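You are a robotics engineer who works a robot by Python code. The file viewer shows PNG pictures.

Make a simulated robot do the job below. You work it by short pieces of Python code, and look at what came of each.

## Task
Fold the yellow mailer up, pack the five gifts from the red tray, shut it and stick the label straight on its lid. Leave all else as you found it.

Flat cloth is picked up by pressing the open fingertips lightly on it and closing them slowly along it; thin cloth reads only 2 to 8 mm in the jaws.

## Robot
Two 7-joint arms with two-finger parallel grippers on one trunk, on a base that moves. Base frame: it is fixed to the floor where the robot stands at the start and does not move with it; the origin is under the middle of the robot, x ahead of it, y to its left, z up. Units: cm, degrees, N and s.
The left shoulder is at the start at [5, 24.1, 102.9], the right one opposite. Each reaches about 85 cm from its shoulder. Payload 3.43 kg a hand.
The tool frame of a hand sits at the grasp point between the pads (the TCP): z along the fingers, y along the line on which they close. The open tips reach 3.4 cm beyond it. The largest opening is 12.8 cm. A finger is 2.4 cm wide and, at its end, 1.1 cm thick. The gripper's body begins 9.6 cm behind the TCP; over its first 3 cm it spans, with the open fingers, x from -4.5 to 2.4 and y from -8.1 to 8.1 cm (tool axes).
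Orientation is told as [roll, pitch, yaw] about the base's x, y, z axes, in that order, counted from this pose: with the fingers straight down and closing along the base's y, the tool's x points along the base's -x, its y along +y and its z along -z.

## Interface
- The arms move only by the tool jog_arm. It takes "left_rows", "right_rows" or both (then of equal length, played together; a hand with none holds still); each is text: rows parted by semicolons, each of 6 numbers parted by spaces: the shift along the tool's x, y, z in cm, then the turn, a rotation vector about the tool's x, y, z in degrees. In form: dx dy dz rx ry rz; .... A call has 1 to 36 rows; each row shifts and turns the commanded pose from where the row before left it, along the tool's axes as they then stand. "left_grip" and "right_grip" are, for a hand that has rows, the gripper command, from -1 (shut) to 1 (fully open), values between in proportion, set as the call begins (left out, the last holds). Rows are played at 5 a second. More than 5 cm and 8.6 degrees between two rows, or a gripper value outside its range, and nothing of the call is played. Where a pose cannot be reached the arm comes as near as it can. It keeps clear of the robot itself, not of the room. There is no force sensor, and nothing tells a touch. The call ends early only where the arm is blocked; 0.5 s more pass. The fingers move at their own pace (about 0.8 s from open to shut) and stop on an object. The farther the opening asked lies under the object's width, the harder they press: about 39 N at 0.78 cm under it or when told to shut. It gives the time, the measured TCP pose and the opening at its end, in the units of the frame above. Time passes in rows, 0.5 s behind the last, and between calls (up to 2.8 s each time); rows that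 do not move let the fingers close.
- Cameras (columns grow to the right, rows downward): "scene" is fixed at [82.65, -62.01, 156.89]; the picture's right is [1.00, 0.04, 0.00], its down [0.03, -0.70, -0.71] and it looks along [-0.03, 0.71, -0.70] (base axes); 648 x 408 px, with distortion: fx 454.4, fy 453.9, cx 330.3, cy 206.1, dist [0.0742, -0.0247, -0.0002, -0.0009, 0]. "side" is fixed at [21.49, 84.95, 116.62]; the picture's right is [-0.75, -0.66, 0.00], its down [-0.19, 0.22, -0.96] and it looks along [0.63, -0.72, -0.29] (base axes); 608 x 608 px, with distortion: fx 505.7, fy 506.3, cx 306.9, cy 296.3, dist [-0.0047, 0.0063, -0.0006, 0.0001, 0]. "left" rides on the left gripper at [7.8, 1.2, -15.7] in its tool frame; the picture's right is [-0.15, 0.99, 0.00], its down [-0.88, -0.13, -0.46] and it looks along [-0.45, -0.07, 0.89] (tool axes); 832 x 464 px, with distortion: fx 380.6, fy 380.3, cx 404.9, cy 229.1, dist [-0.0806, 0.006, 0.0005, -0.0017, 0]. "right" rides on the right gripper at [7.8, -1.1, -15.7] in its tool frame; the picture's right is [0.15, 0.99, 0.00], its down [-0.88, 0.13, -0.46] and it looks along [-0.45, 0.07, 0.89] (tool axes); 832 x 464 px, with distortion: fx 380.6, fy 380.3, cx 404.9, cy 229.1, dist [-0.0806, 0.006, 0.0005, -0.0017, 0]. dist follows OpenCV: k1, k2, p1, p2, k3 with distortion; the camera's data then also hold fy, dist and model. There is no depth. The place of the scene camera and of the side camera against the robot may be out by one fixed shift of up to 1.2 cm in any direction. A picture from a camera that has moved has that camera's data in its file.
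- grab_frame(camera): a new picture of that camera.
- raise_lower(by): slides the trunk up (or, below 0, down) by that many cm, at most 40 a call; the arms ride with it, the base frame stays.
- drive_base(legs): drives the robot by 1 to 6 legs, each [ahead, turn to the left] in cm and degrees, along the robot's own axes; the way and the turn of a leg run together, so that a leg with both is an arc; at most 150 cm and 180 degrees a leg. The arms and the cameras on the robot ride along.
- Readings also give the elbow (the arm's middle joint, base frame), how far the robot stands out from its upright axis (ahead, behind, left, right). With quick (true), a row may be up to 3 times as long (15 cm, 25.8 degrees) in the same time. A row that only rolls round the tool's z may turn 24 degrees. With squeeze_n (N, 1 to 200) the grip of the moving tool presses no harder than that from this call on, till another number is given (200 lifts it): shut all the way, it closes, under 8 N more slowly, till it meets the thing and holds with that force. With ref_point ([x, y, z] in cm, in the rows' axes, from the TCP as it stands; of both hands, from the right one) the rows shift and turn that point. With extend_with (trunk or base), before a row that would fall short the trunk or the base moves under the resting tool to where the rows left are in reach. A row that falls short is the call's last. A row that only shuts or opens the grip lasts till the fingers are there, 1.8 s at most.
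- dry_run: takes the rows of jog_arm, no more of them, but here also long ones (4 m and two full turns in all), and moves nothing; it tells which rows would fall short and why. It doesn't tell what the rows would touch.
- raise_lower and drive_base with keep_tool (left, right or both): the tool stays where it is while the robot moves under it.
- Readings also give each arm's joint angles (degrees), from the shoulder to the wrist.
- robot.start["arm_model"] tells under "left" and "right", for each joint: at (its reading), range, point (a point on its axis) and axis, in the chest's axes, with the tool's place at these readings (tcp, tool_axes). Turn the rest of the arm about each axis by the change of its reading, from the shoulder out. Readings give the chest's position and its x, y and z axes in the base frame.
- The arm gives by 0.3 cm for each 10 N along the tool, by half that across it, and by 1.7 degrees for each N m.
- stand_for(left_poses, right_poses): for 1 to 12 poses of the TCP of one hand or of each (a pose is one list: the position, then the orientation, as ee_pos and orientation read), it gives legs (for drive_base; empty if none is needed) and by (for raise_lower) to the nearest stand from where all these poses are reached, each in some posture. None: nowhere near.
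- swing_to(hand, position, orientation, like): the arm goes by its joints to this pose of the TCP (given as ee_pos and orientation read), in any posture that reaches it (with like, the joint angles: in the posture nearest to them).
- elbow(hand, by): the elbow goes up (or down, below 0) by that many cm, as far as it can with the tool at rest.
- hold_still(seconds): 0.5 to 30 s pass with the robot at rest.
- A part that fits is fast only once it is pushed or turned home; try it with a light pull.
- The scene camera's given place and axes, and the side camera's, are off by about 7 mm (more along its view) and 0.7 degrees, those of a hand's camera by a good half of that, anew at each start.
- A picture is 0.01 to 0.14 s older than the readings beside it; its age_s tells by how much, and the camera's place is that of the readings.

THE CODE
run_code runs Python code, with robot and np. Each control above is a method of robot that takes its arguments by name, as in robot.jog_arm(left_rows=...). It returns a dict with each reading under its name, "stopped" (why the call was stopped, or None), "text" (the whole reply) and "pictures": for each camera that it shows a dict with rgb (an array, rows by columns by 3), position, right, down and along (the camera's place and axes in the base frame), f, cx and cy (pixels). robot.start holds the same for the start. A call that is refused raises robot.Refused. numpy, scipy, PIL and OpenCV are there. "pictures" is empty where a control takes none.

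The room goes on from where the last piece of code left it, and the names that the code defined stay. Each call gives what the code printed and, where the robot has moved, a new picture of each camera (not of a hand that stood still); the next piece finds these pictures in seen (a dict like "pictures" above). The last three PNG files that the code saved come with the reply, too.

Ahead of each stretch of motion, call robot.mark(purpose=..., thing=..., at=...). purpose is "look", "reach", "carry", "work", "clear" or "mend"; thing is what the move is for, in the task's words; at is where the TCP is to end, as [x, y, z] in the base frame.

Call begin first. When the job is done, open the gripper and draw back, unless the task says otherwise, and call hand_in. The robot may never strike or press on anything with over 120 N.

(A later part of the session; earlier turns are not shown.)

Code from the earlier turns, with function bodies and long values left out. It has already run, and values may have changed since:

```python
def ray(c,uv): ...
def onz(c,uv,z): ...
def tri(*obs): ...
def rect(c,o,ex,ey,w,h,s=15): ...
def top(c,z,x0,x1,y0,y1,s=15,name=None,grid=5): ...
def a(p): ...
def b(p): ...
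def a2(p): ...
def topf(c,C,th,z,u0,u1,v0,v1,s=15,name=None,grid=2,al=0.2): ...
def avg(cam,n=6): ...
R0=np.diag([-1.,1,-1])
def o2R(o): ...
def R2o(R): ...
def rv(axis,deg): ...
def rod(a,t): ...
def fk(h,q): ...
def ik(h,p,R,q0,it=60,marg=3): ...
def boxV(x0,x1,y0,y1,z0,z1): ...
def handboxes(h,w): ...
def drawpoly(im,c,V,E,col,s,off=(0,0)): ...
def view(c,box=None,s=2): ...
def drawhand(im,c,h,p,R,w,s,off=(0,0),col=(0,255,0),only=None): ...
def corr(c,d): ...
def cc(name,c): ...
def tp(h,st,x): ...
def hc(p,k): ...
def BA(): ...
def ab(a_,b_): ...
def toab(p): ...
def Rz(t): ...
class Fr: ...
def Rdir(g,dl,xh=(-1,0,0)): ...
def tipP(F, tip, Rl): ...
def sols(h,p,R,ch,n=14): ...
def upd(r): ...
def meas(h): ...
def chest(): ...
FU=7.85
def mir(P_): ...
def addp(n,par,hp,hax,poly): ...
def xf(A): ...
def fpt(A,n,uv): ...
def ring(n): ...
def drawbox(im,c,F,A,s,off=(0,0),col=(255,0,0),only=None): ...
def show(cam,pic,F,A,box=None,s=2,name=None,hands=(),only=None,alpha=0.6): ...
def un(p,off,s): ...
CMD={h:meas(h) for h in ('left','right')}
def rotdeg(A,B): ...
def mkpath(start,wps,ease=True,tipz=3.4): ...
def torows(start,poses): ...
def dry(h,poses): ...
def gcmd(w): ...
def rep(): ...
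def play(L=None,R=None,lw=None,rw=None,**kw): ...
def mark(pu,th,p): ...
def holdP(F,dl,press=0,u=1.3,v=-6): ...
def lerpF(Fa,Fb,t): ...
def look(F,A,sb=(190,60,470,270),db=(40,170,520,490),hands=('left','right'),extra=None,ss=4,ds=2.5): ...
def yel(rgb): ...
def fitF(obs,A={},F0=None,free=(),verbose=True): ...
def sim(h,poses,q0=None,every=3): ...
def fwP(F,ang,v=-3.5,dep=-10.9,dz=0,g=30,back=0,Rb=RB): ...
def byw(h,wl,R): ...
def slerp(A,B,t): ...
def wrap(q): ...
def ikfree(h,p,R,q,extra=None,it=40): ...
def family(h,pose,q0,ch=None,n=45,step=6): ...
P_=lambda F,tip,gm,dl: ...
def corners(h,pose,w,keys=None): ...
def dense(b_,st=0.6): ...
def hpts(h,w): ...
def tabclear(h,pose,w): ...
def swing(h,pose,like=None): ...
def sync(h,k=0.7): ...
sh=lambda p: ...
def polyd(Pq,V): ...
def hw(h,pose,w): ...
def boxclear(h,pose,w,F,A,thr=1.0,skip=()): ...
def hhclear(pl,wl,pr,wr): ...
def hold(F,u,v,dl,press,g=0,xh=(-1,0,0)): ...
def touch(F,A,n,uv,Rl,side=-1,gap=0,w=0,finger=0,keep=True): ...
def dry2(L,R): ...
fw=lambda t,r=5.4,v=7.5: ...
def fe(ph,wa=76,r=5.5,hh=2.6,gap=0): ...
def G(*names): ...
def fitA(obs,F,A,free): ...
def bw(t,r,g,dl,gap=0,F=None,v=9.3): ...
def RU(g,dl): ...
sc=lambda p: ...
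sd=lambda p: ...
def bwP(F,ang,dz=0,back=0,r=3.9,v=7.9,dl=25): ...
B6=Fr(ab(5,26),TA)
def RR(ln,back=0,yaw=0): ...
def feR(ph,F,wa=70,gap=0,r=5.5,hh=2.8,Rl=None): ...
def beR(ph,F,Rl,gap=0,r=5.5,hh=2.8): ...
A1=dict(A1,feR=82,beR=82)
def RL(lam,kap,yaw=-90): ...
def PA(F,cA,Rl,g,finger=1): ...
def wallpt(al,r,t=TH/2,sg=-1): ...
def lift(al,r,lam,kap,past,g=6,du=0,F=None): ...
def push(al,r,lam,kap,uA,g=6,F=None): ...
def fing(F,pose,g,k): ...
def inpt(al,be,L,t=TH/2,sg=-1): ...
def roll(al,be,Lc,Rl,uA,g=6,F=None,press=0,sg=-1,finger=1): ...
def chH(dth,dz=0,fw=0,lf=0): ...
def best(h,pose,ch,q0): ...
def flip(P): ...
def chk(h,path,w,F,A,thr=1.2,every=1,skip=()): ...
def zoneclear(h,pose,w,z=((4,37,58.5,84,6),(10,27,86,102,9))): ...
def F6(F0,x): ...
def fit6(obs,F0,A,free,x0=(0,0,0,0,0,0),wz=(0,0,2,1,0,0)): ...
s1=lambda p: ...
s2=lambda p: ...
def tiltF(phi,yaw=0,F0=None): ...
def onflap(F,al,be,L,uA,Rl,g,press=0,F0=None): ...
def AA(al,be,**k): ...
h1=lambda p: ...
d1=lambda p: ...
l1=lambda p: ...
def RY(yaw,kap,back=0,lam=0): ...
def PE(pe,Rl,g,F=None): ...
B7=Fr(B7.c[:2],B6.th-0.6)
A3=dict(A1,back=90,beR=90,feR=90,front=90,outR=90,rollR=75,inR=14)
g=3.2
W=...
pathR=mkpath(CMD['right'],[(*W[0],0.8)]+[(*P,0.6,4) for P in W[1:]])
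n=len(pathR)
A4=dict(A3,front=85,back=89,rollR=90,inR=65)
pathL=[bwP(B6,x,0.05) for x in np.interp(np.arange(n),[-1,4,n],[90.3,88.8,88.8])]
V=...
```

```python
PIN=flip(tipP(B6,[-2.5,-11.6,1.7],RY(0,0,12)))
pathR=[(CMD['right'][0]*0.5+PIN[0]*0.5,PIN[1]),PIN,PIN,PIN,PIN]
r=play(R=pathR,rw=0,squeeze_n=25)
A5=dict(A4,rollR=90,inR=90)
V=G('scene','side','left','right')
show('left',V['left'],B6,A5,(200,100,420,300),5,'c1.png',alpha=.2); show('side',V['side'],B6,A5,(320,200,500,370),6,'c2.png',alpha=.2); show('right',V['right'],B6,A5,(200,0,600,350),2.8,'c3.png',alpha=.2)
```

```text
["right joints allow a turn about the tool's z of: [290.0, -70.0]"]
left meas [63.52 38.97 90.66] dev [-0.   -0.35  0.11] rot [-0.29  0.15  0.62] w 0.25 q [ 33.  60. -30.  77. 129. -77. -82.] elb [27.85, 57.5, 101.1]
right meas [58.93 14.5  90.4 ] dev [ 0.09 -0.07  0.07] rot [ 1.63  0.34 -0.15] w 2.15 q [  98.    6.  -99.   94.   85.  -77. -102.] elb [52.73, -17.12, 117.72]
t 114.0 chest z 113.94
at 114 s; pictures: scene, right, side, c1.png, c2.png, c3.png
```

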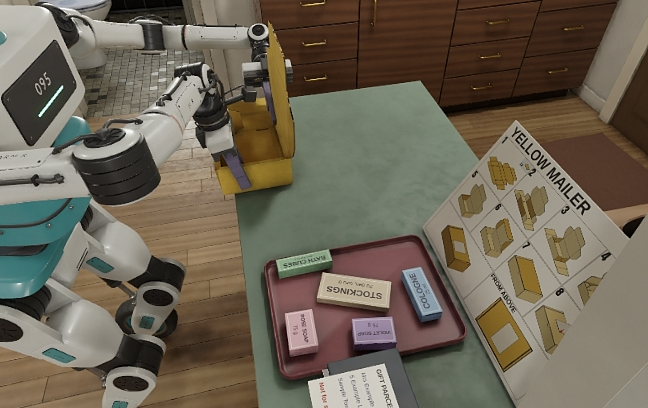

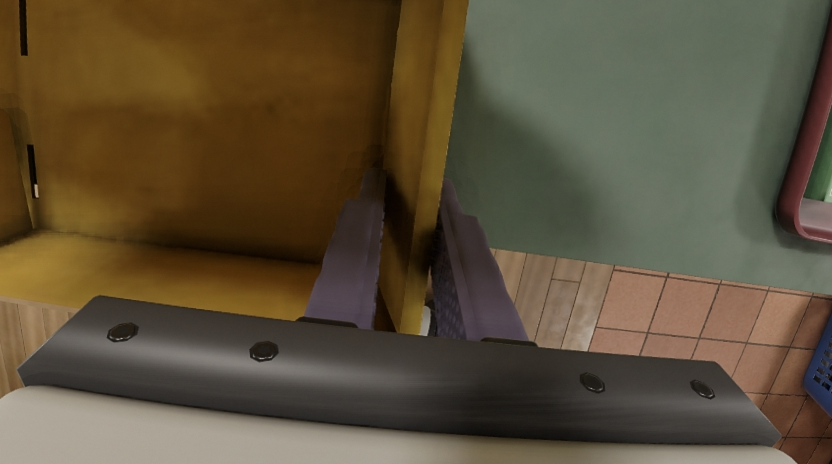

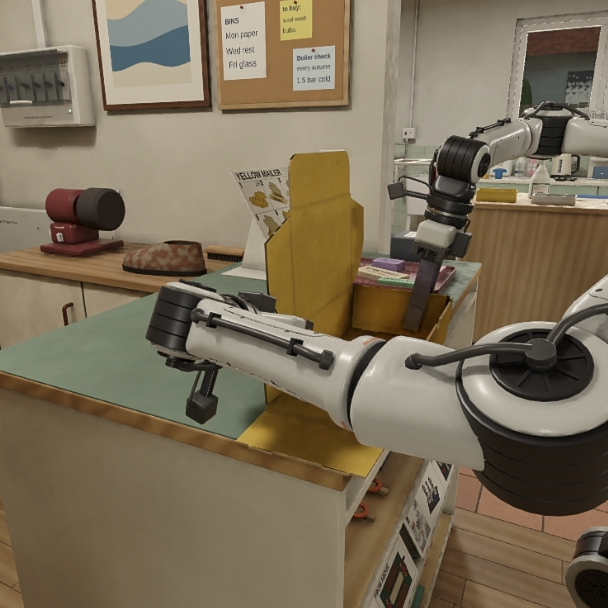

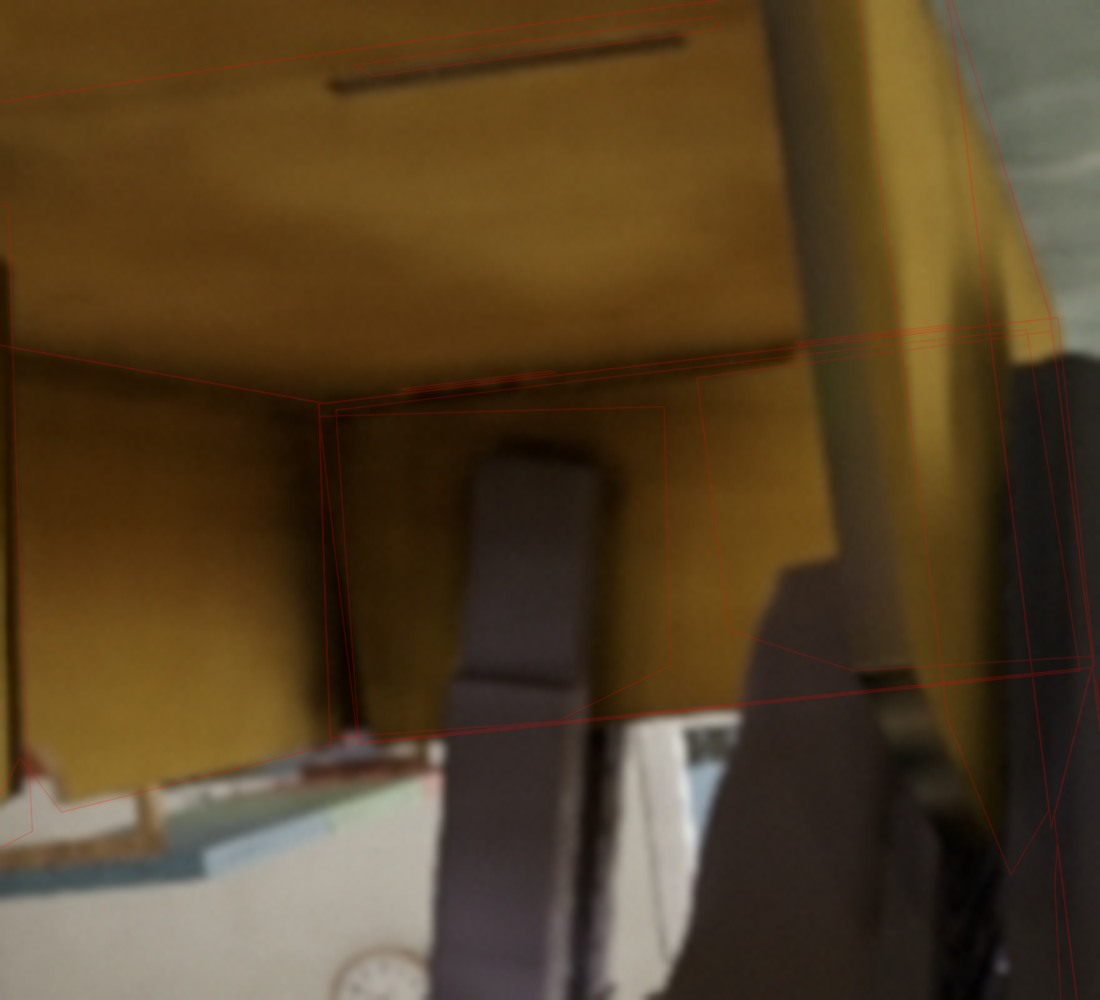

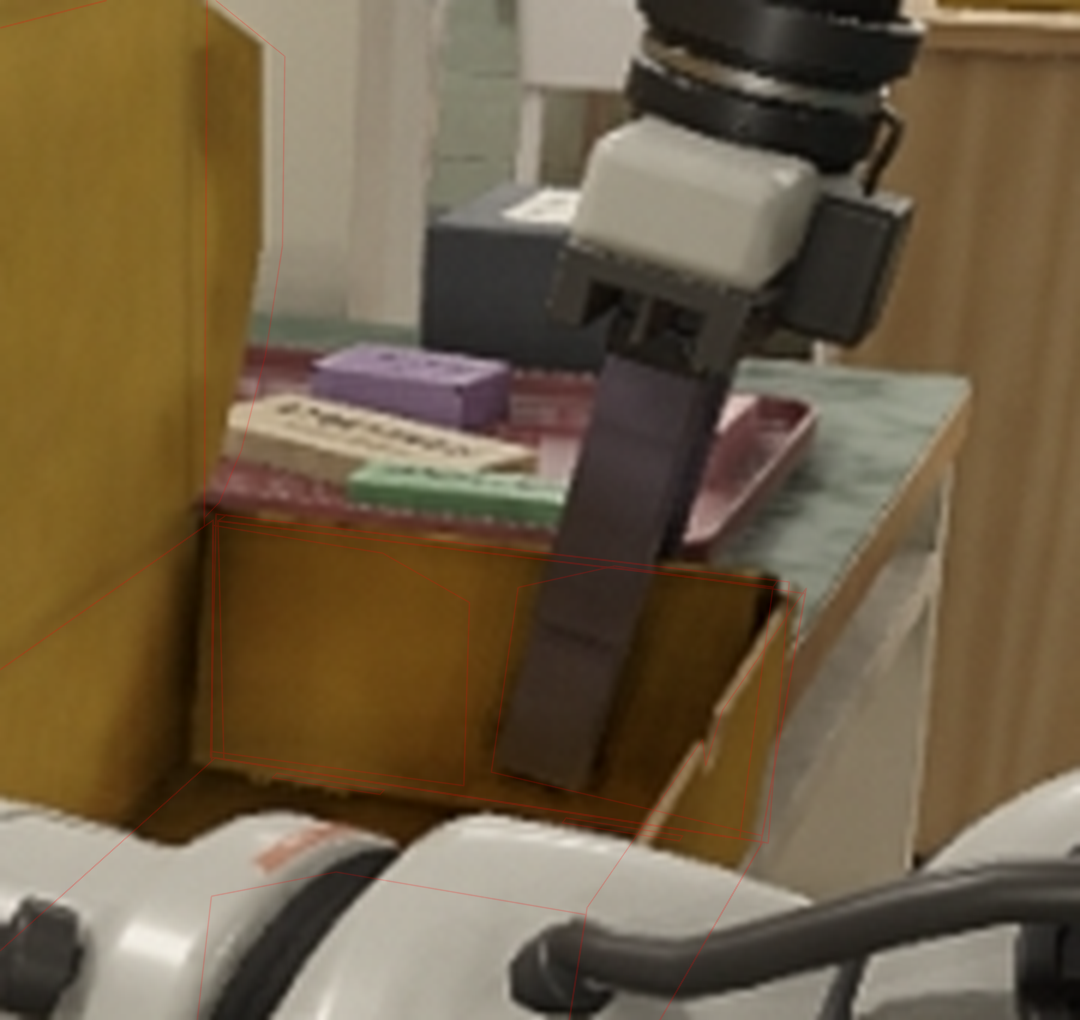

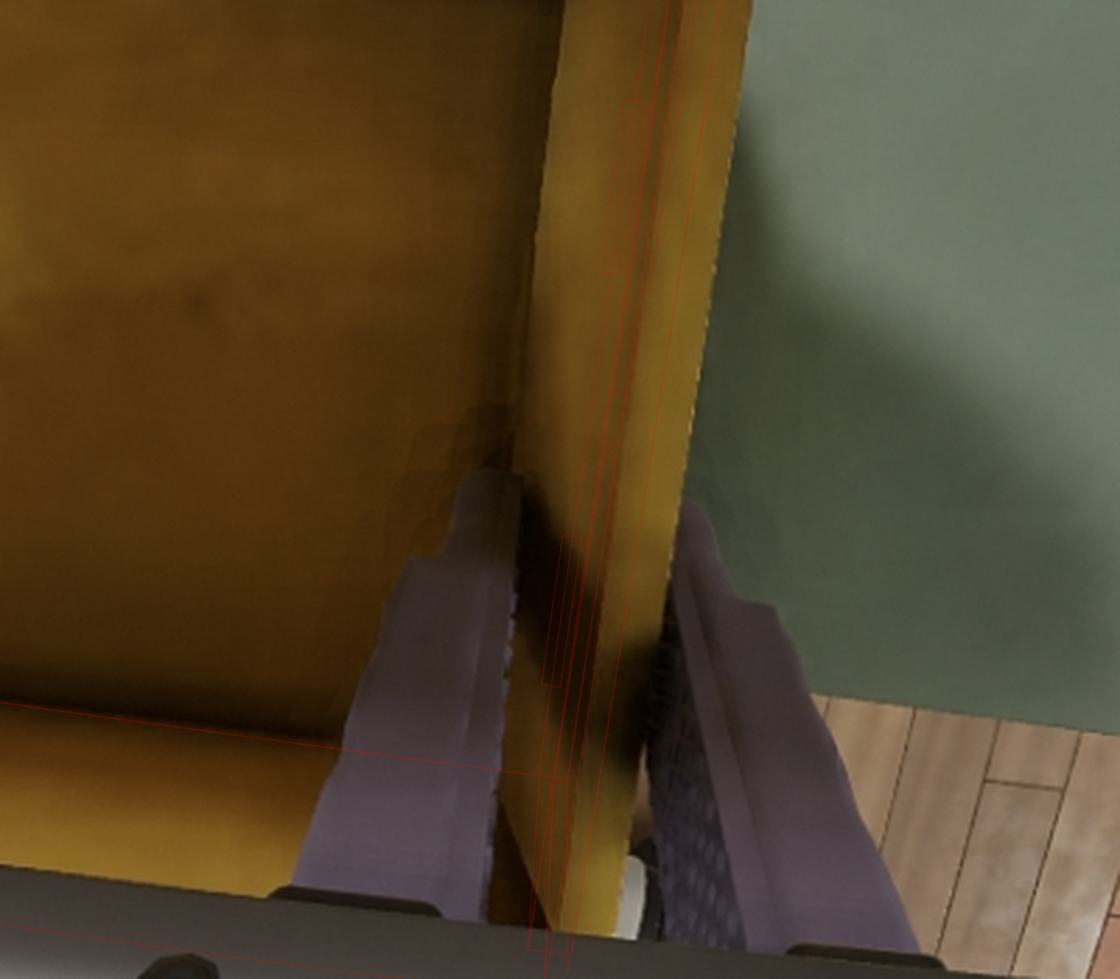

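```python
r0=robot.grab_frame(camera='right'); print(r0.get('right_width'))
r=play(R=[PIN]*3,rw=0,squeeze_n=200)
V=G('scene','side','left','right')
show('left',V['left'],None,A5,(200,100,420,300),5,'c1.png'); show('side',V['side'],None,A5,(320,200,500,370),6,'c2.png',alpha=.2); show('right',V['right'],None,A5,(200,0,600,350),2.8,'c3.png',alpha=.2)
```

```text
None
["right joints allow a turn about the tool's z of: [290.0, -70.0]"]
left meas [63.69 39.43 90.57] dev [0.17 0.11 0.02] rot [ 0.03  0.13 -0.01] w 0.25 q [ 33.  60. -30.  76. 129. -78. -82.] elb [28.08, 57.37, 101.14]
right meas [58.82 14.42 90.34] dev [-0.02 -0.15  0.01] rot [ 0.2  -0.36 -0.08] w 0.86 q [  98.    5.  -99.   94.   85.  -78. -102.] elb [52.9, -16.7, 117.89]
t 114.9 chest z 113.93
at 115 s; pictures: scene, right, side, c1.png, c2.png, c3.png
```

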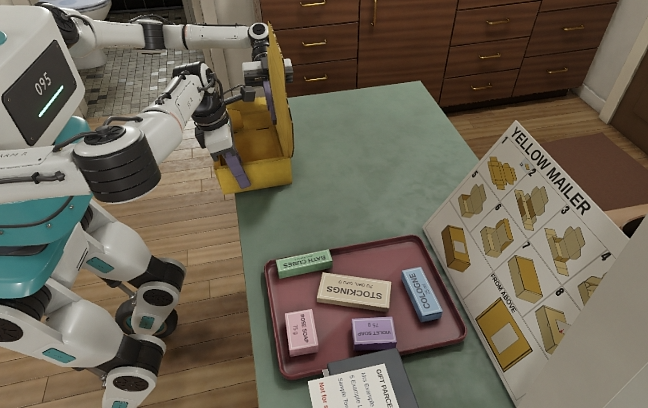

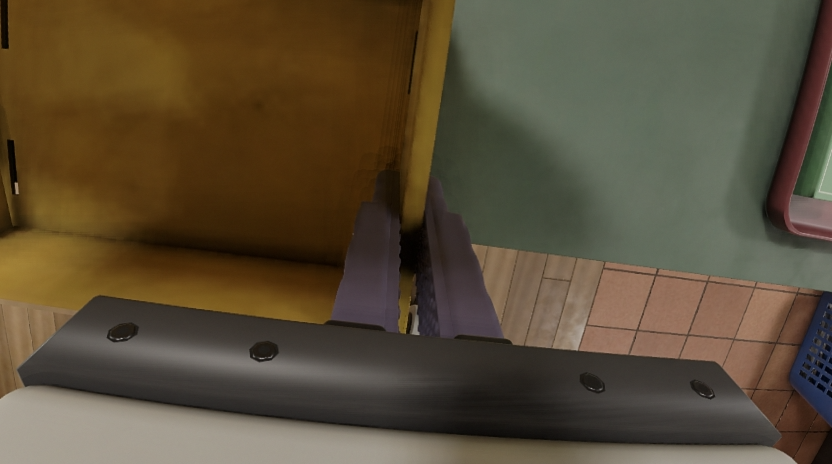

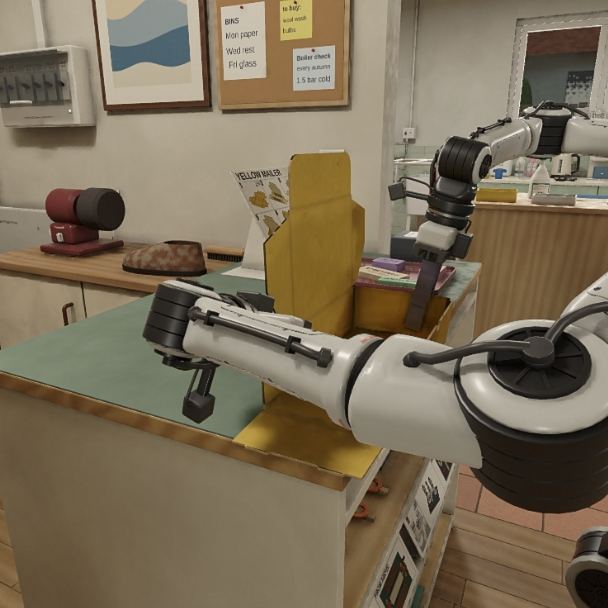

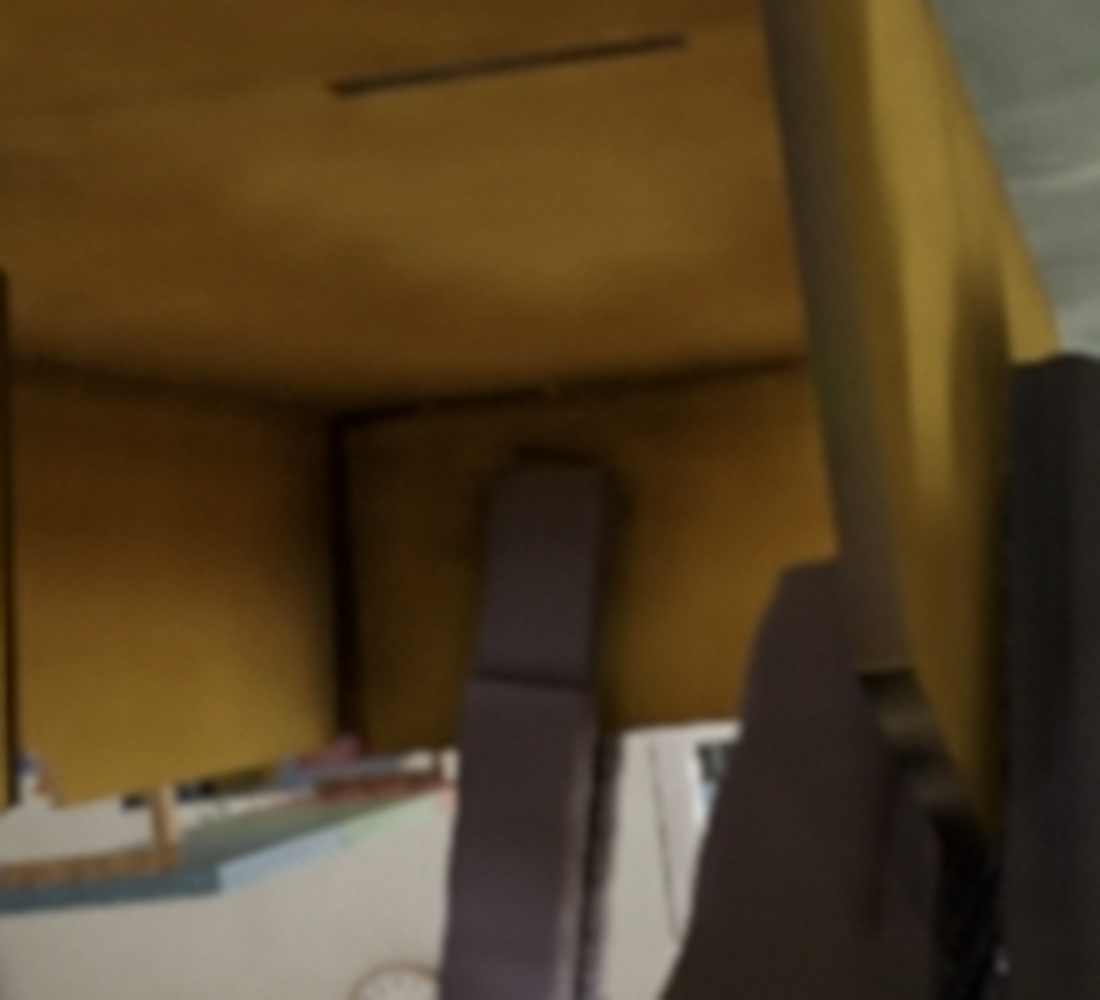

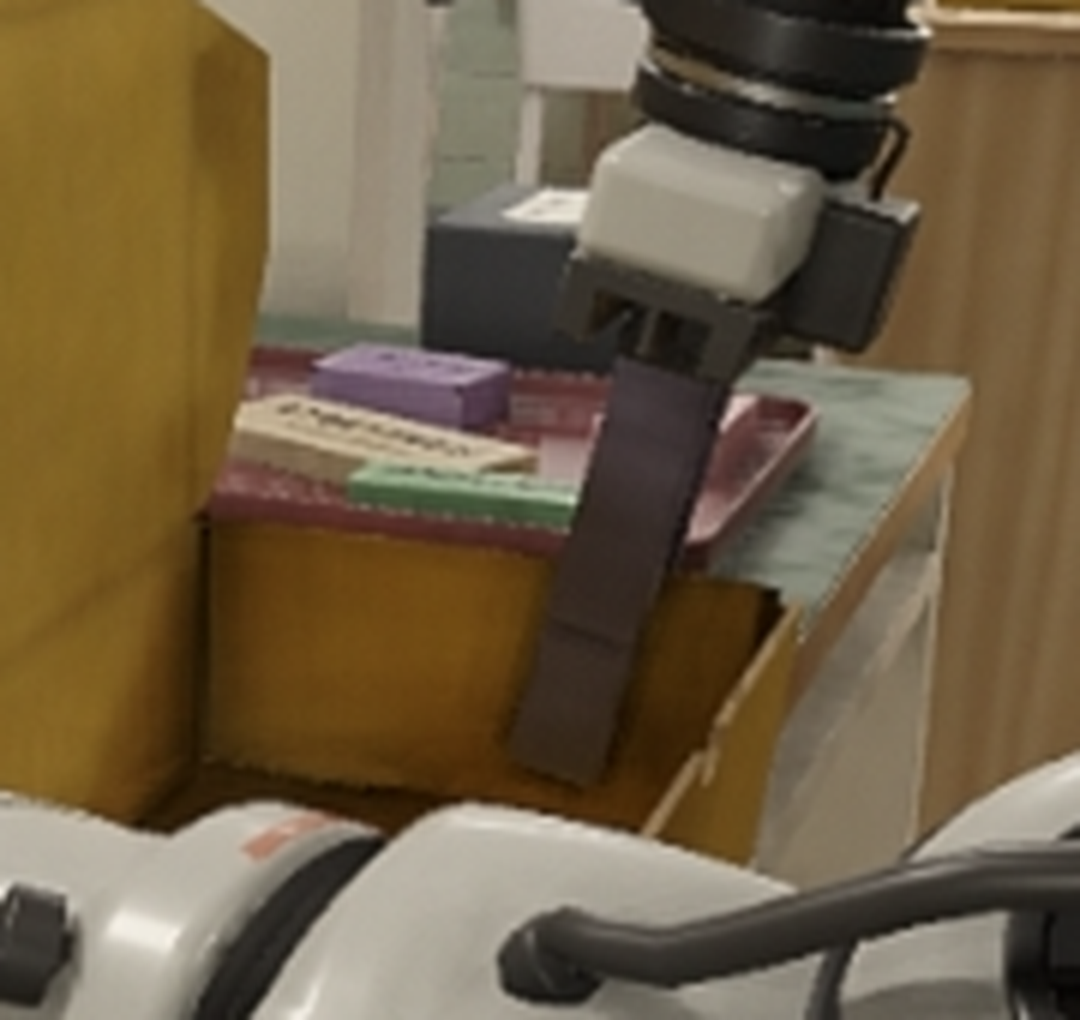

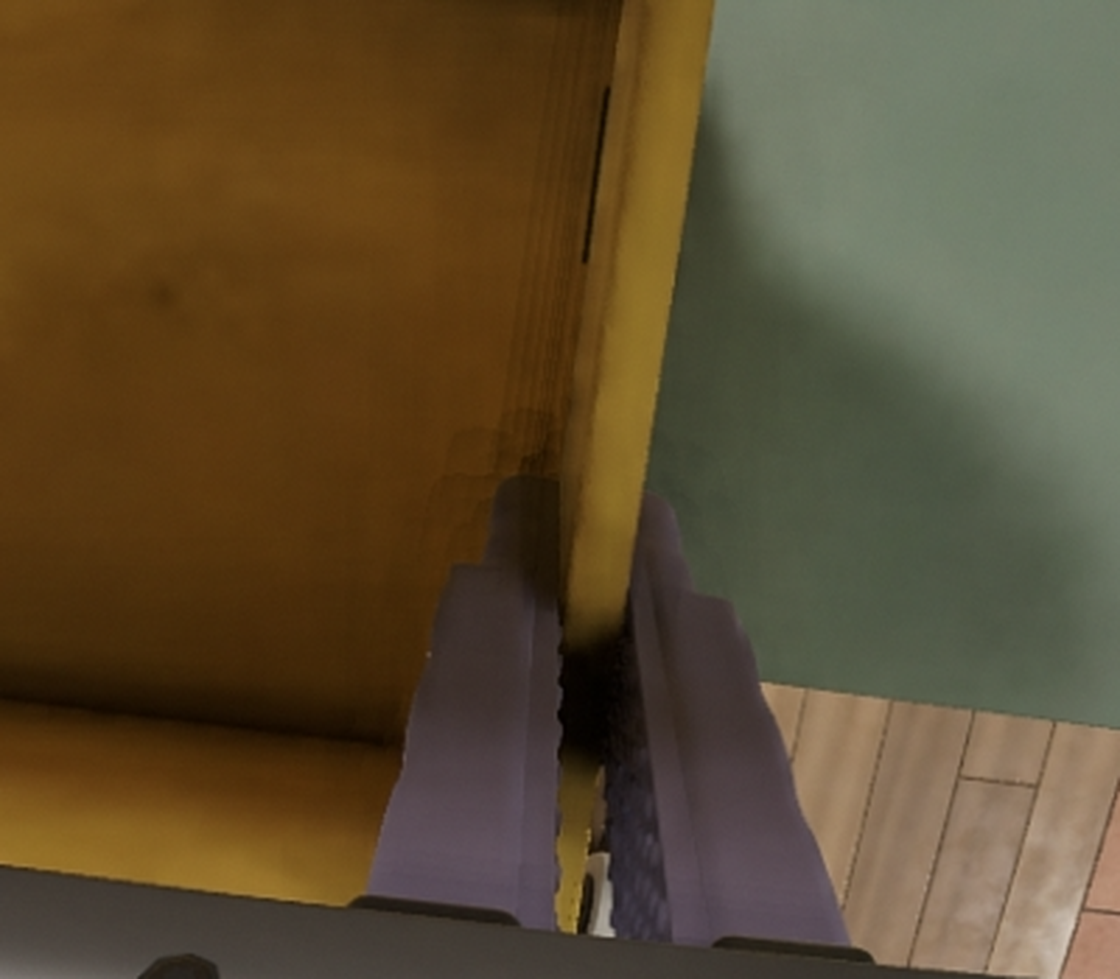

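```python
print(r['text'])
Lq,_=avg('left',8); Dq,_=avg('side',8); Rq,_=avg('right',6)
def gam(im,g=0.6): return (255*(im/255.)**g).astype(np.uint8)
c=dict(Lq); c['rgb']=gam(Lq['rgb']); show('left',c,B6,A5,(250,160,370,260),10,'c1.png',alpha=.15,only=('inR','outR','rollR','floor'))
c=dict(Dq); c['rgb']=gam(Dq['rgb']); show('side',c,B6,A5,(345,275,465,345),11,'c2.png',alpha=.2,only=('inR','outR','rollR','floor'))
c=dict(Rq); c['rgb']=gam(Rq['rgb']); show('right',c,B6,A5,(360,0,480,120),8,'c3.png',alpha=.2,only=('inR','outR','rollR','floor'))
```

```text
clock: 114.9
left_ee_pos: [63.69, 39.43, 90.57]
left_orientation: [-3.1, -64.9, -71.6]
left_width: 0.25
left_joint angles: [33.1, 60.4, -30.1, 76.2, 128.8, -77.7, -82.3]
left_elbow: [28.08, 57.37, 101.14]
right_ee_pos: [58.82, 14.42, 90.34]
right_orientation: [-0.1, 12.4, -164.5]
right_width: 0.86
right_joint angles: [97.8, 4.9, -99.2, 94.3, 85.1, -78.1, -101.8]
right_elbow: [52.9, -16.7, 117.89]
right joints allow a turn about the tool's z of: [290.0, -70.0]
trunk travel left (down, up): [-31.0, 9.1]
robot x, y, heading: [15.78, 6.14, 3.2]
stands out: [54.6, 28.0, 57.5, 30.2]
chest position: [15.59, 6.04, 113.93]
chest axes: [[0.9984, 0.0567, 0.0], [-0.0567, 0.9984, 0.0], [0.0, 0.0, 1.0]]
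at 115 s; pictures: c1.png, c2.png, c3.png
```

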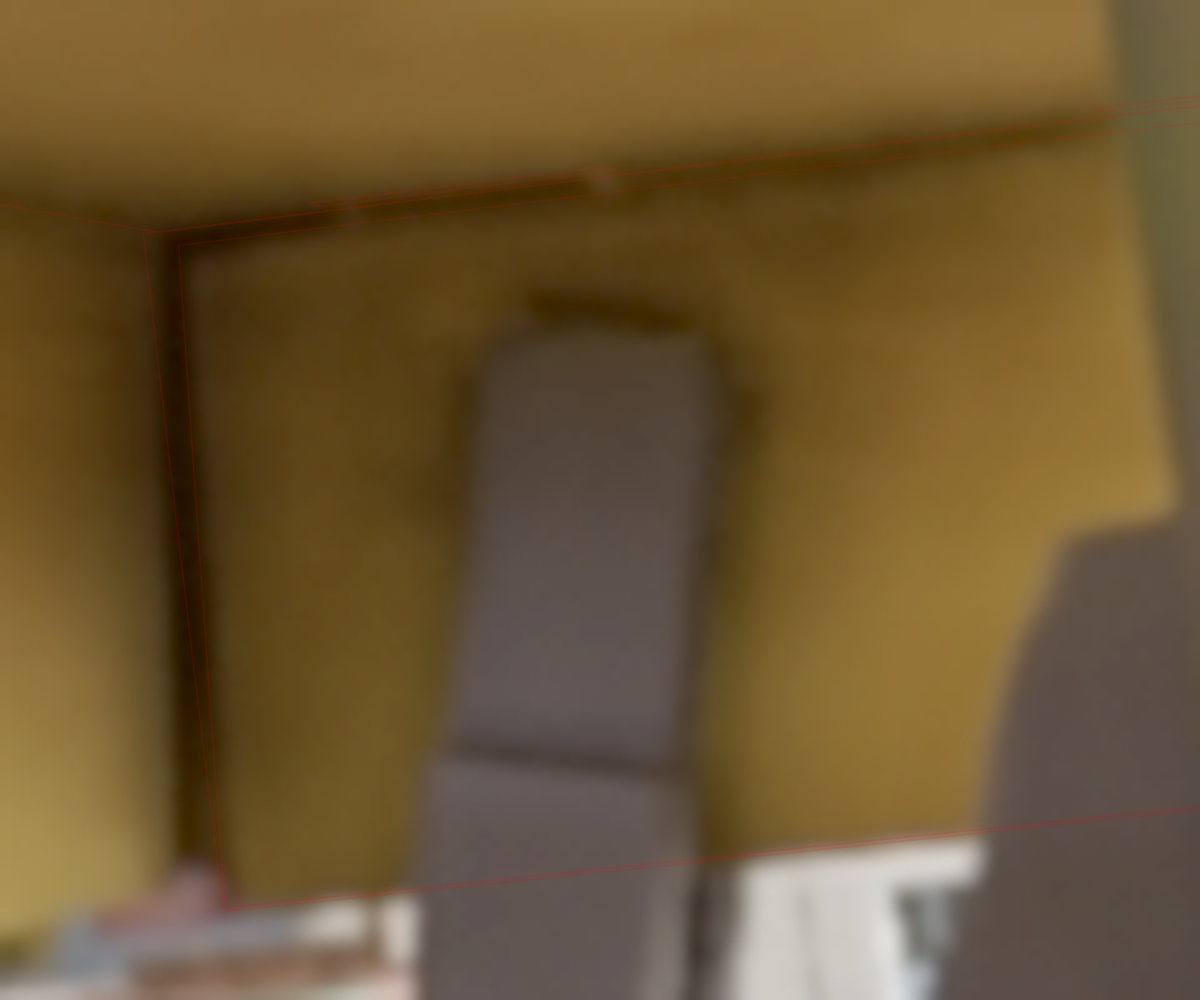

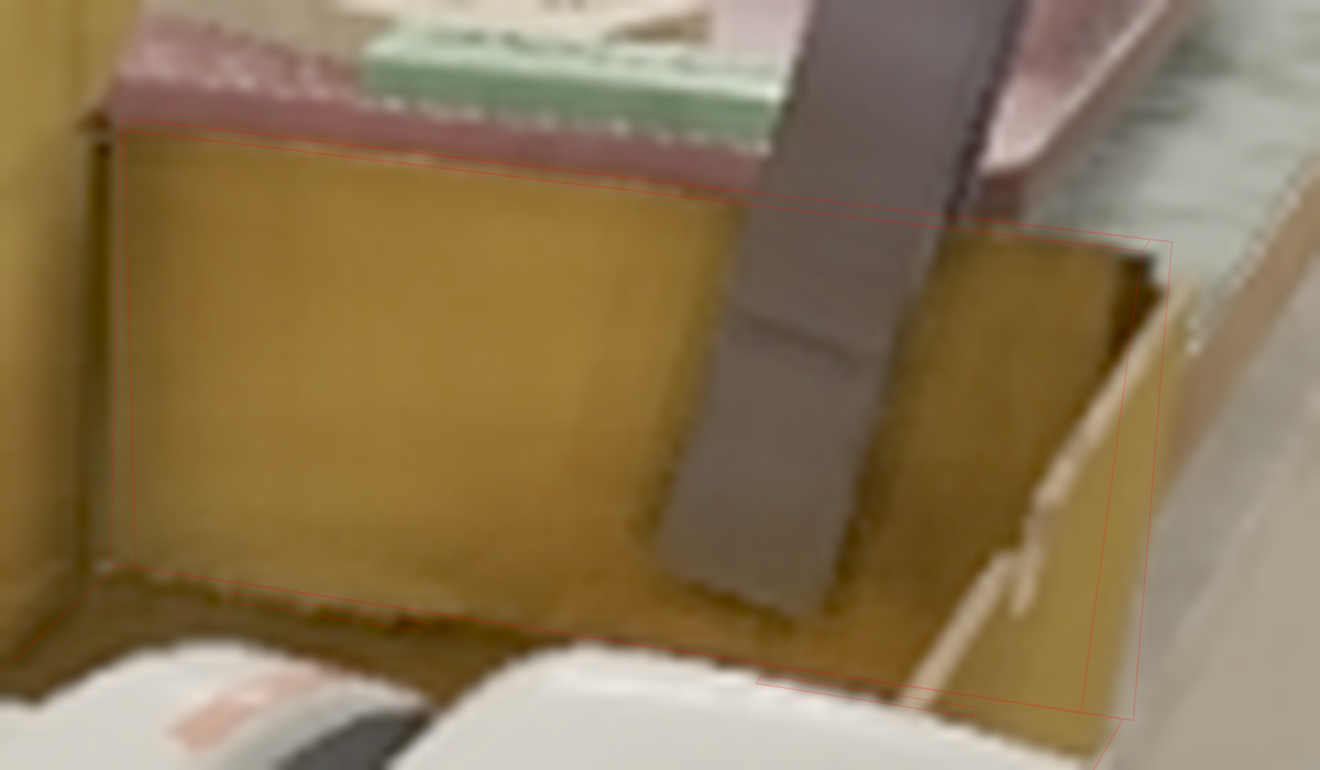

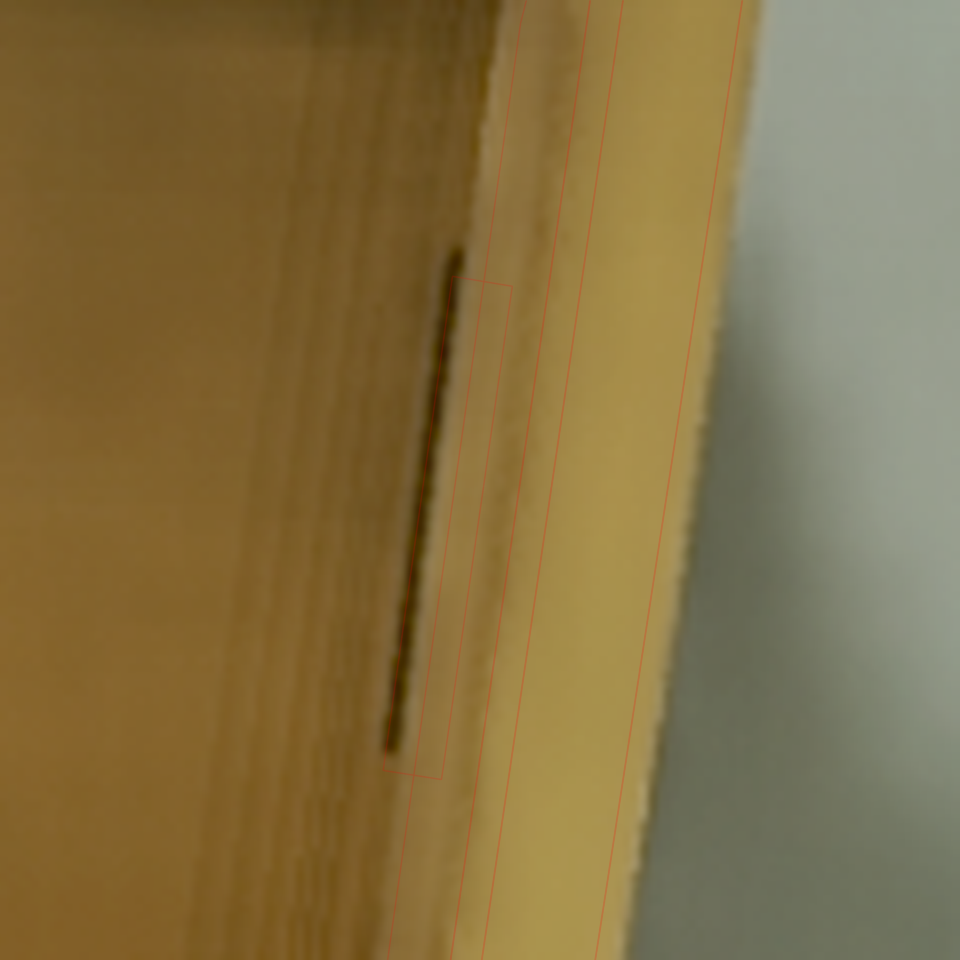

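```python
PIN2=flip(tipP(B6,[-2.5,-11.6,0.8],RY(0,0,12)))
mark('work',"tabs of the mailer's right wall",PIN2[0])
pathR=[PIN]+mkpath(PIN,[(*PIN2,0.45)])
r=play(R=pathR,rw=0,squeeze_n=9)
Lq2,_=avg('left',8); Dq2,_=avg('side',8); Rq2,_=avg('right',6)
c=dict(Lq2); c['rgb']=gam(Lq2['rgb']); show('left',c,B6,A5,(250,160,370,260),10,'c1.png',alpha=.15,only=('inR','outR','rollR','floor'))
c=dict(Dq2); c['rgb']=gam(Dq2['rgb']); show('side',c,B6,A5,(345,275,465,345),11,'c2.png',alpha=.2,only=('inR','outR','rollR','floor'))
c=dict(Rq2); c['rgb']=gam(Rq2['rgb']); show('right',c,B6,A5,(360,0,480,120),8,'c3.png',alpha=.2,only=('inR','outR','rollR','floor'))
```

```text
["right joints allow a turn about the tool's z of: [290.0, -70.0]"]
left meas [63.66 39.43 90.59] dev [0.14 0.11 0.04] rot [ 0.3  -0.05  0.23] w 0.25 q [ 33.  60. -30.  76. 129. -78. -82.] elb [28.08, 57.37, 101.14]
right meas [58.89 14.48 90.21] dev [ 0.05 -0.09  0.78] rot [ 0.4   0.01 -0.12] w 0.95 q [  98.    5. -100.   94.   86.  -77. -102.] elb [52.84, -16.6, 118.19]
t 116.3 chest z 113.94
at 116 s; pictures: scene, side, c1.png, c2.png, c3.png
```

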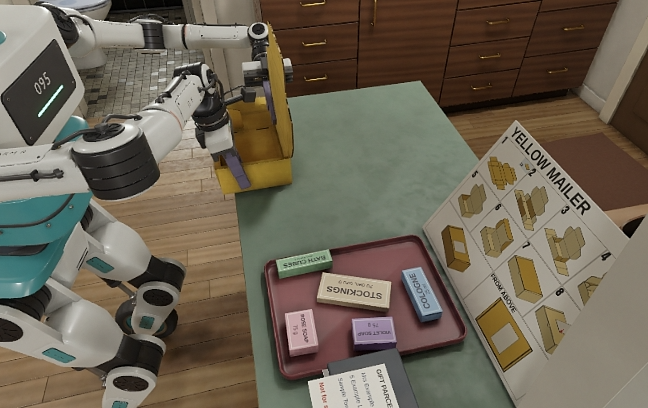

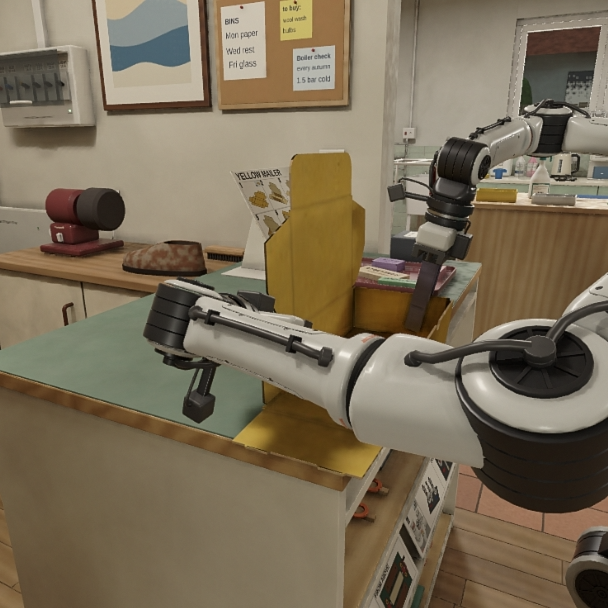

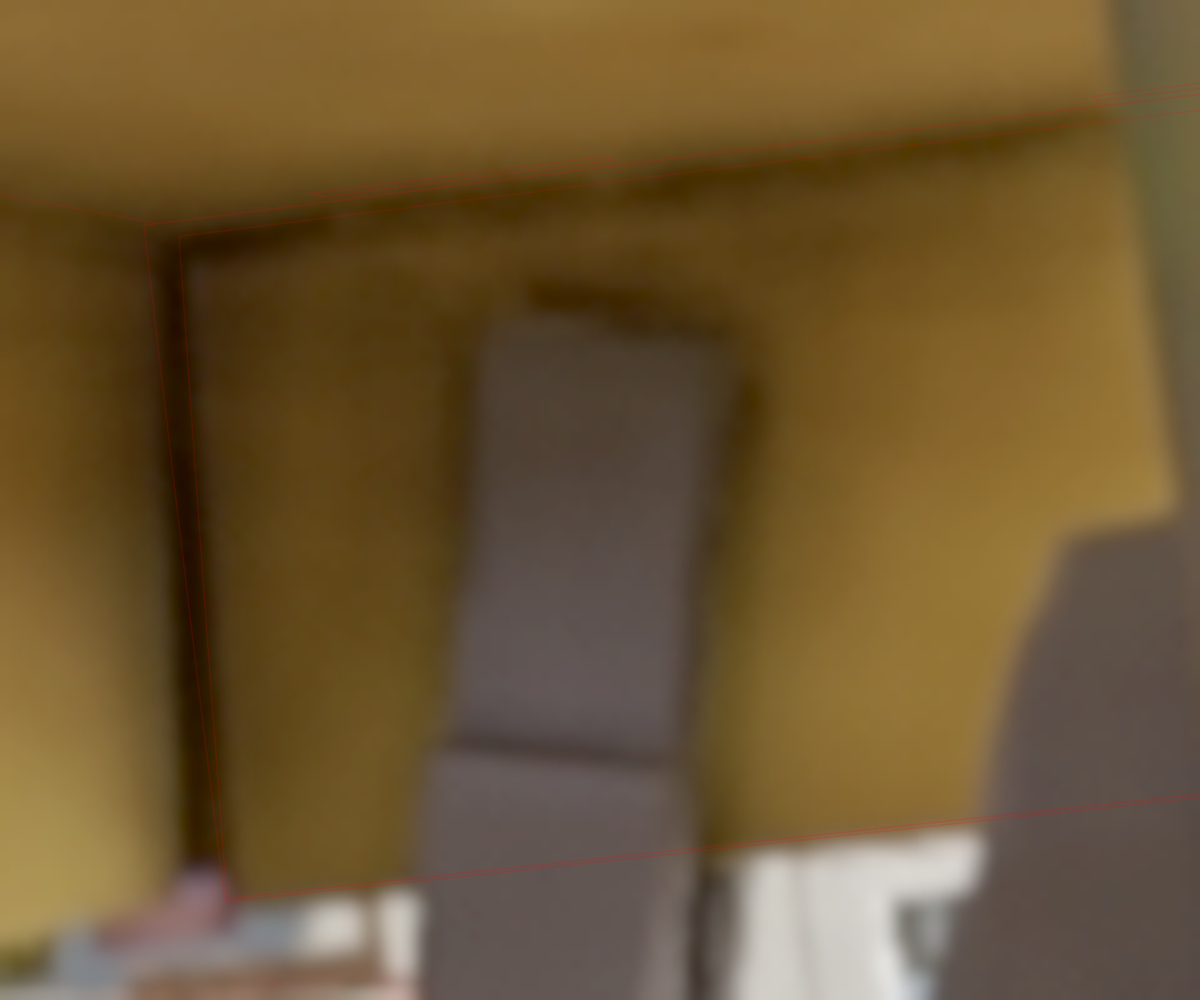

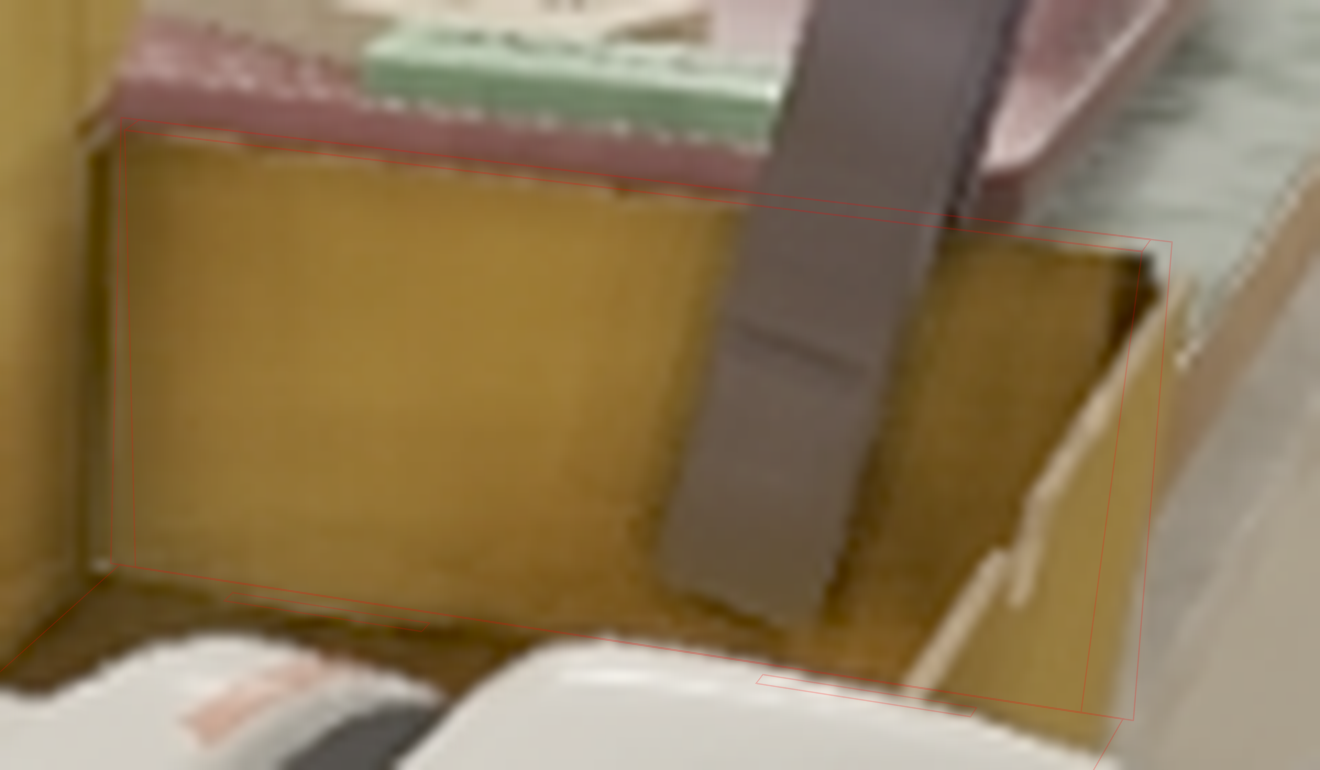

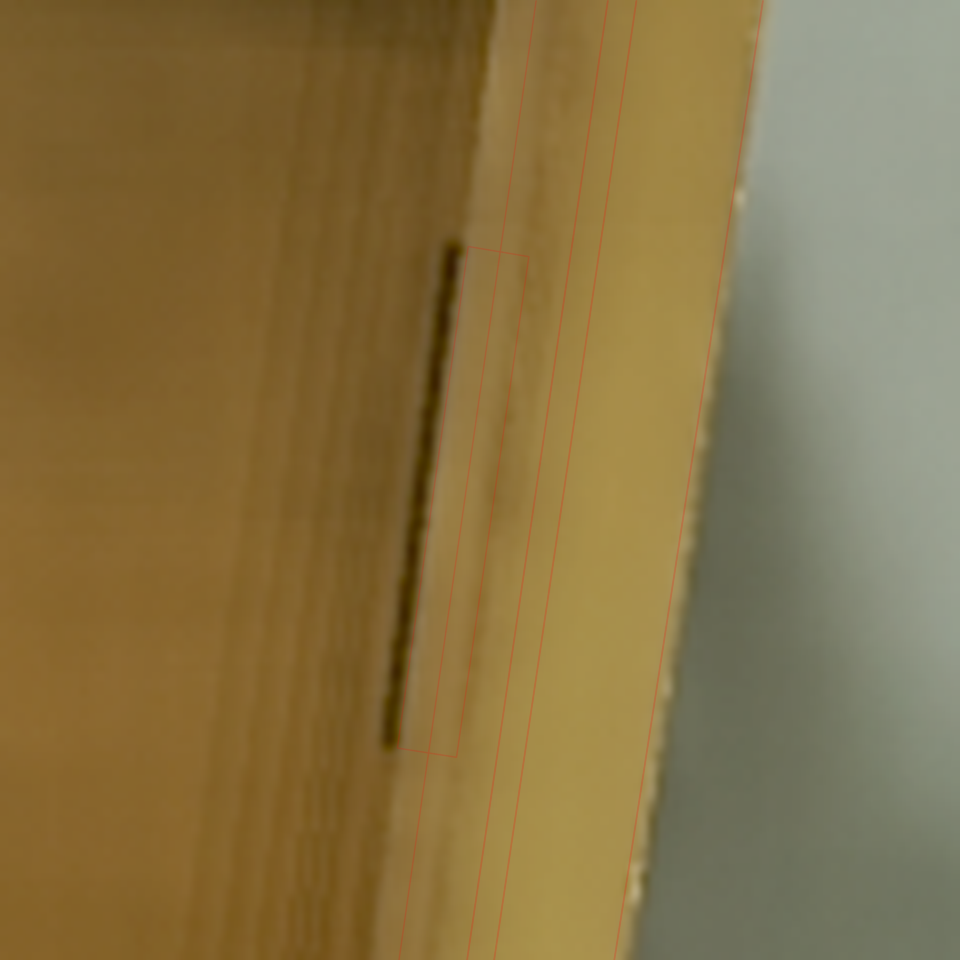

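```python
def LR(lean,back=0,yaw=0): return rv([0,1,0],-back)@rv([1,0,0],-lean)@Rz(yaw)@R0
print(rotdeg(B6.R@LR(65,-1.2,-90),CMD['left'][1]), B6.l(CMD['left'][0]+3.4*CMD['left'][1][:,2]))
A6=dict(front=85.5,back=88,feL=87,feR=90,beR=90,outR=90,rollR=90,inR=90)
def beL(ph,Rl,gap=0,r=4.9,hh=3.6,F=None,A=None): return touch(F or B6,dict(A or A6,beL=ph),'beL',(FU+hh,11.7+r),Rl,gap=gap)
out1=tipP(B6,[7.97,13,4.0],LR(63,-1.5,-90)); out2=tipP(B6,[8.0,20.9,4.0],LR(50,-1.5,-90))
pa=mkpath(CMD['left'],[(*out1,2.2),(*out2,2.5)]); pa=[CMD['left']]*2+pa
chk('left',pa[2:],2.2,B6,A6,0.9); q=sim('left',pa,every=3)
side_=tipP(B6,[9.9,20.7,3.9],LR(50,-1.5,-90))
EK=[(0,50,-1.5,-90,0.45),(20,47,2,-86,0),(45,40,9,-72,0),(70,32,15,-56,0),(95,24,19,-40,0),(120,15,24,-24,0),(145,7,28,-10,0),(165,2,30,-2,0),(177,0,30,0,-0.15)]
WE=[beL(ph,LR(ln,bk,yw),gap) for ph,ln,bk,yw,gap in EK]
for P,e in zip(WE,EK): print(e[0],B6.l(P[0]+3.4*P[1][:,2]).round(1),boxclear('left',P,0,B6,dict(A6,beL=e[0]),2.0),tabclear('left',P,0),hhclear(P,0,CMD['right'],0.9))
pb=mkpath(out2,[(*side_,0.8),(*WE[0],1.6)]+[(*P,1.4,8) for P in WE[1:]]); print(len(pa),len(pb)); q=sim('left',pb,q,every=3)
```

```text
1.5526763717688496e-14 [7.93 7.9  3.81]
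0 [7.9 8.9 3.9] {'back': (0.8, 'tipp'), 'beL': (0.7, 'finp')} (2.9, 'tipp')
1 [ 8.  10.9  3.9] {'back': (0.8, 'tipp'), 'beL': (0.8, 'finp')} (3.0, 'tipp')
2 [ 8.  12.9  4. ] {'beL': (0.8, 'tipp')} (3.1, 'tipp')
3 [ 8.  15.2  4. ] {'beL': (0.8, 'tipp')} (3.1, 'tipp')
4 [ 8.  17.5  4. ] {'beL': (0.8, 'tipp')} (3.2, 'tipp')
5 [ 8.  19.8  4. ] {'beL': (0.8, 'tipp')} (3.2, 'tipp')
0 [ 33.  60. -30.  76. 129. -78. -83.] elb [ 15.  51. -13.] wr [ 45.  52. -13.] 0.0 0.0
3 [ 34.  62. -30.  72. 130. -82. -85.] elb [ 15.  51. -12.] wr [ 45.  54. -13.] 0.0 0.0
6 [ 38.  66. -31.  67. 125. -89. -86.] elb [ 15.  52. -10.] wr [44. 59. -9.] 0.0 0.0
8 [ 42.  68. -32.  65. 120. -93. -86.] elb [15. 52. -8.] wr [44. 61. -7.] 0.0 0.0
0 [ 9.7 16.7  3.5] {'beL': (0.3, 'tipm')} (2.8, 'tipp') (26.2, 'tipm', 'body')
20 [ 7.6 17.2  3.6] {'beL': (0.0, 'tipm')} (2.9, 'tipp') (25.6, 'tipm', 'body')
45 [ 5.5 16.4  3.7] {'beL': (0.0, 'tipm')} (3.1, 'tipp') (24.1, 'tipm', 'body')
70 [ 3.9 14.9  3.7] {'beL': (0.0, 'tipm')} (3.2, 'tipp') (22.1, 'tipm', 'body')
95 [ 3.1 12.9  3.8] {'feL': (2.0, 'finm'), 'beL': (0.0, 'tipm')} (3.3, 'tipp') (18.1, 'body', 'body')
120 [ 3.2 10.8  3.8] {'feL': (1.3, 'finm'), 'beL': (0.0, 'tipm')} (3.4, 'tipp') (13.2, 'body', 'body')
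145 [4.2 9.  3.7] {'beL': (0.0, 'tipm')} (3.4, 'tipm') (9.7, 'body', 'body')
165 [5.5 8.1 3.7] {'back': (1.4, 'tipp'), 'beL': (0.0, 'tipm')} (3.3, 'tipp') (7.6, 'body', 'body')
177 [6.7 7.4 3.6] {'back': (0.3, 'tipm'), 'lid': (1.9, 'tipp'), 'beL': (0.0, 'tipp')} (3.3, 'tipm') (6.4, 'body', 'body')
9 20
0 [ 43.  67. -33.  64. 119. -94. -86.] elb [15. 52. -8.] wr [44. 61. -7.] 0.0 0.0
3 [ 46.  63. -34.  62. 117. -93. -85.] elb [17. 51. -9.] wr [46. 59. -8.] 0.0 0.0
6 [ 39.  70. -32.  76. 119. -84. -78.] elb [14. 53. -8.] wr [44. 56. -7.] 0.0 0.0
9 [ 29.  86. -33. 104. 115. -62. -46.] elb [ 8. 55. -2.] wr [37. 49. -4.] 0.0 0.0
12 [ 31.  86. -32. 121.  92. -61.  -0.] elb [ 8. 55. -2.] wr [34. 40. -2.] 0.0 0.0
15 [ 38.  72. -35. 130.  66. -79.  40.] elb [13. 53. -7.] wr [33. 32. -1.] 0.0 0.0
18 [  47.   54.  -43.  128.   47. -100.   64.] elb [ 20.  48. -12.] wr [35. 25. -2.] 0.0 0.0
19 [  48.   52.  -44.  126.   46. -102.   65.] elb [ 21.  48. -13.] wr [36. 24. -2.] 0.0 0.0
at 116 s; pictures: none, as the robot has not moved
```

```python
HOLD=flip(tipP(B6,[-2.5,-11.6,0.6],RY(0,0,12)))
ret=[(*tipP(B6,[3.8,9.0,6.0],LR(6,30,0)),1.8),(*tipP(B6,[1.5,12.5,9.0],LR(14,28,0)),2.5)]
pb=mkpath(out2,[(*side_,0.8),(*WE[0],1.6)]+[(*P,1.4,8) for P in WE[1:]]); pc=mkpath(WE[-1],ret)
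print(dry2(pa+pb+pc,[HOLD]))
mark('reach',"yellow mailer's left back ear",WE[0][0])
r=play(L=pa,R=[HOLD],lw=2.2,rw=0,squeeze_n=200)
V=look(B6,A6,extra='left')
```

```text
every row is in reach
True
["left joints allow a turn about the tool's z of: [90.0, -260.0]", "right joints allow a turn about the tool's z of: [290.0, -70.0]"]
left meas [60.3  51.39 91.71] dev [ 0.05 -0.02  0.23] rot [-0.17  0.13  0.11] w 2.27 q [ 41.  67. -30.  65. 119. -94. -85.] elb [27.48, 59.01, 105.27]
right meas [58.8  14.41 90.1 ] dev [-0.04 -0.16  0.87] rot [ 0.39 -0.31 -0.24] w 0.87 q [  98.    5. -100.   94.   85.  -77. -102.] elb [52.88, -16.37, 117.97]
t 119.3 chest z 113.94
at 119 s; pictures: scene, left, side, c1.png, c2.png, c3.png
```

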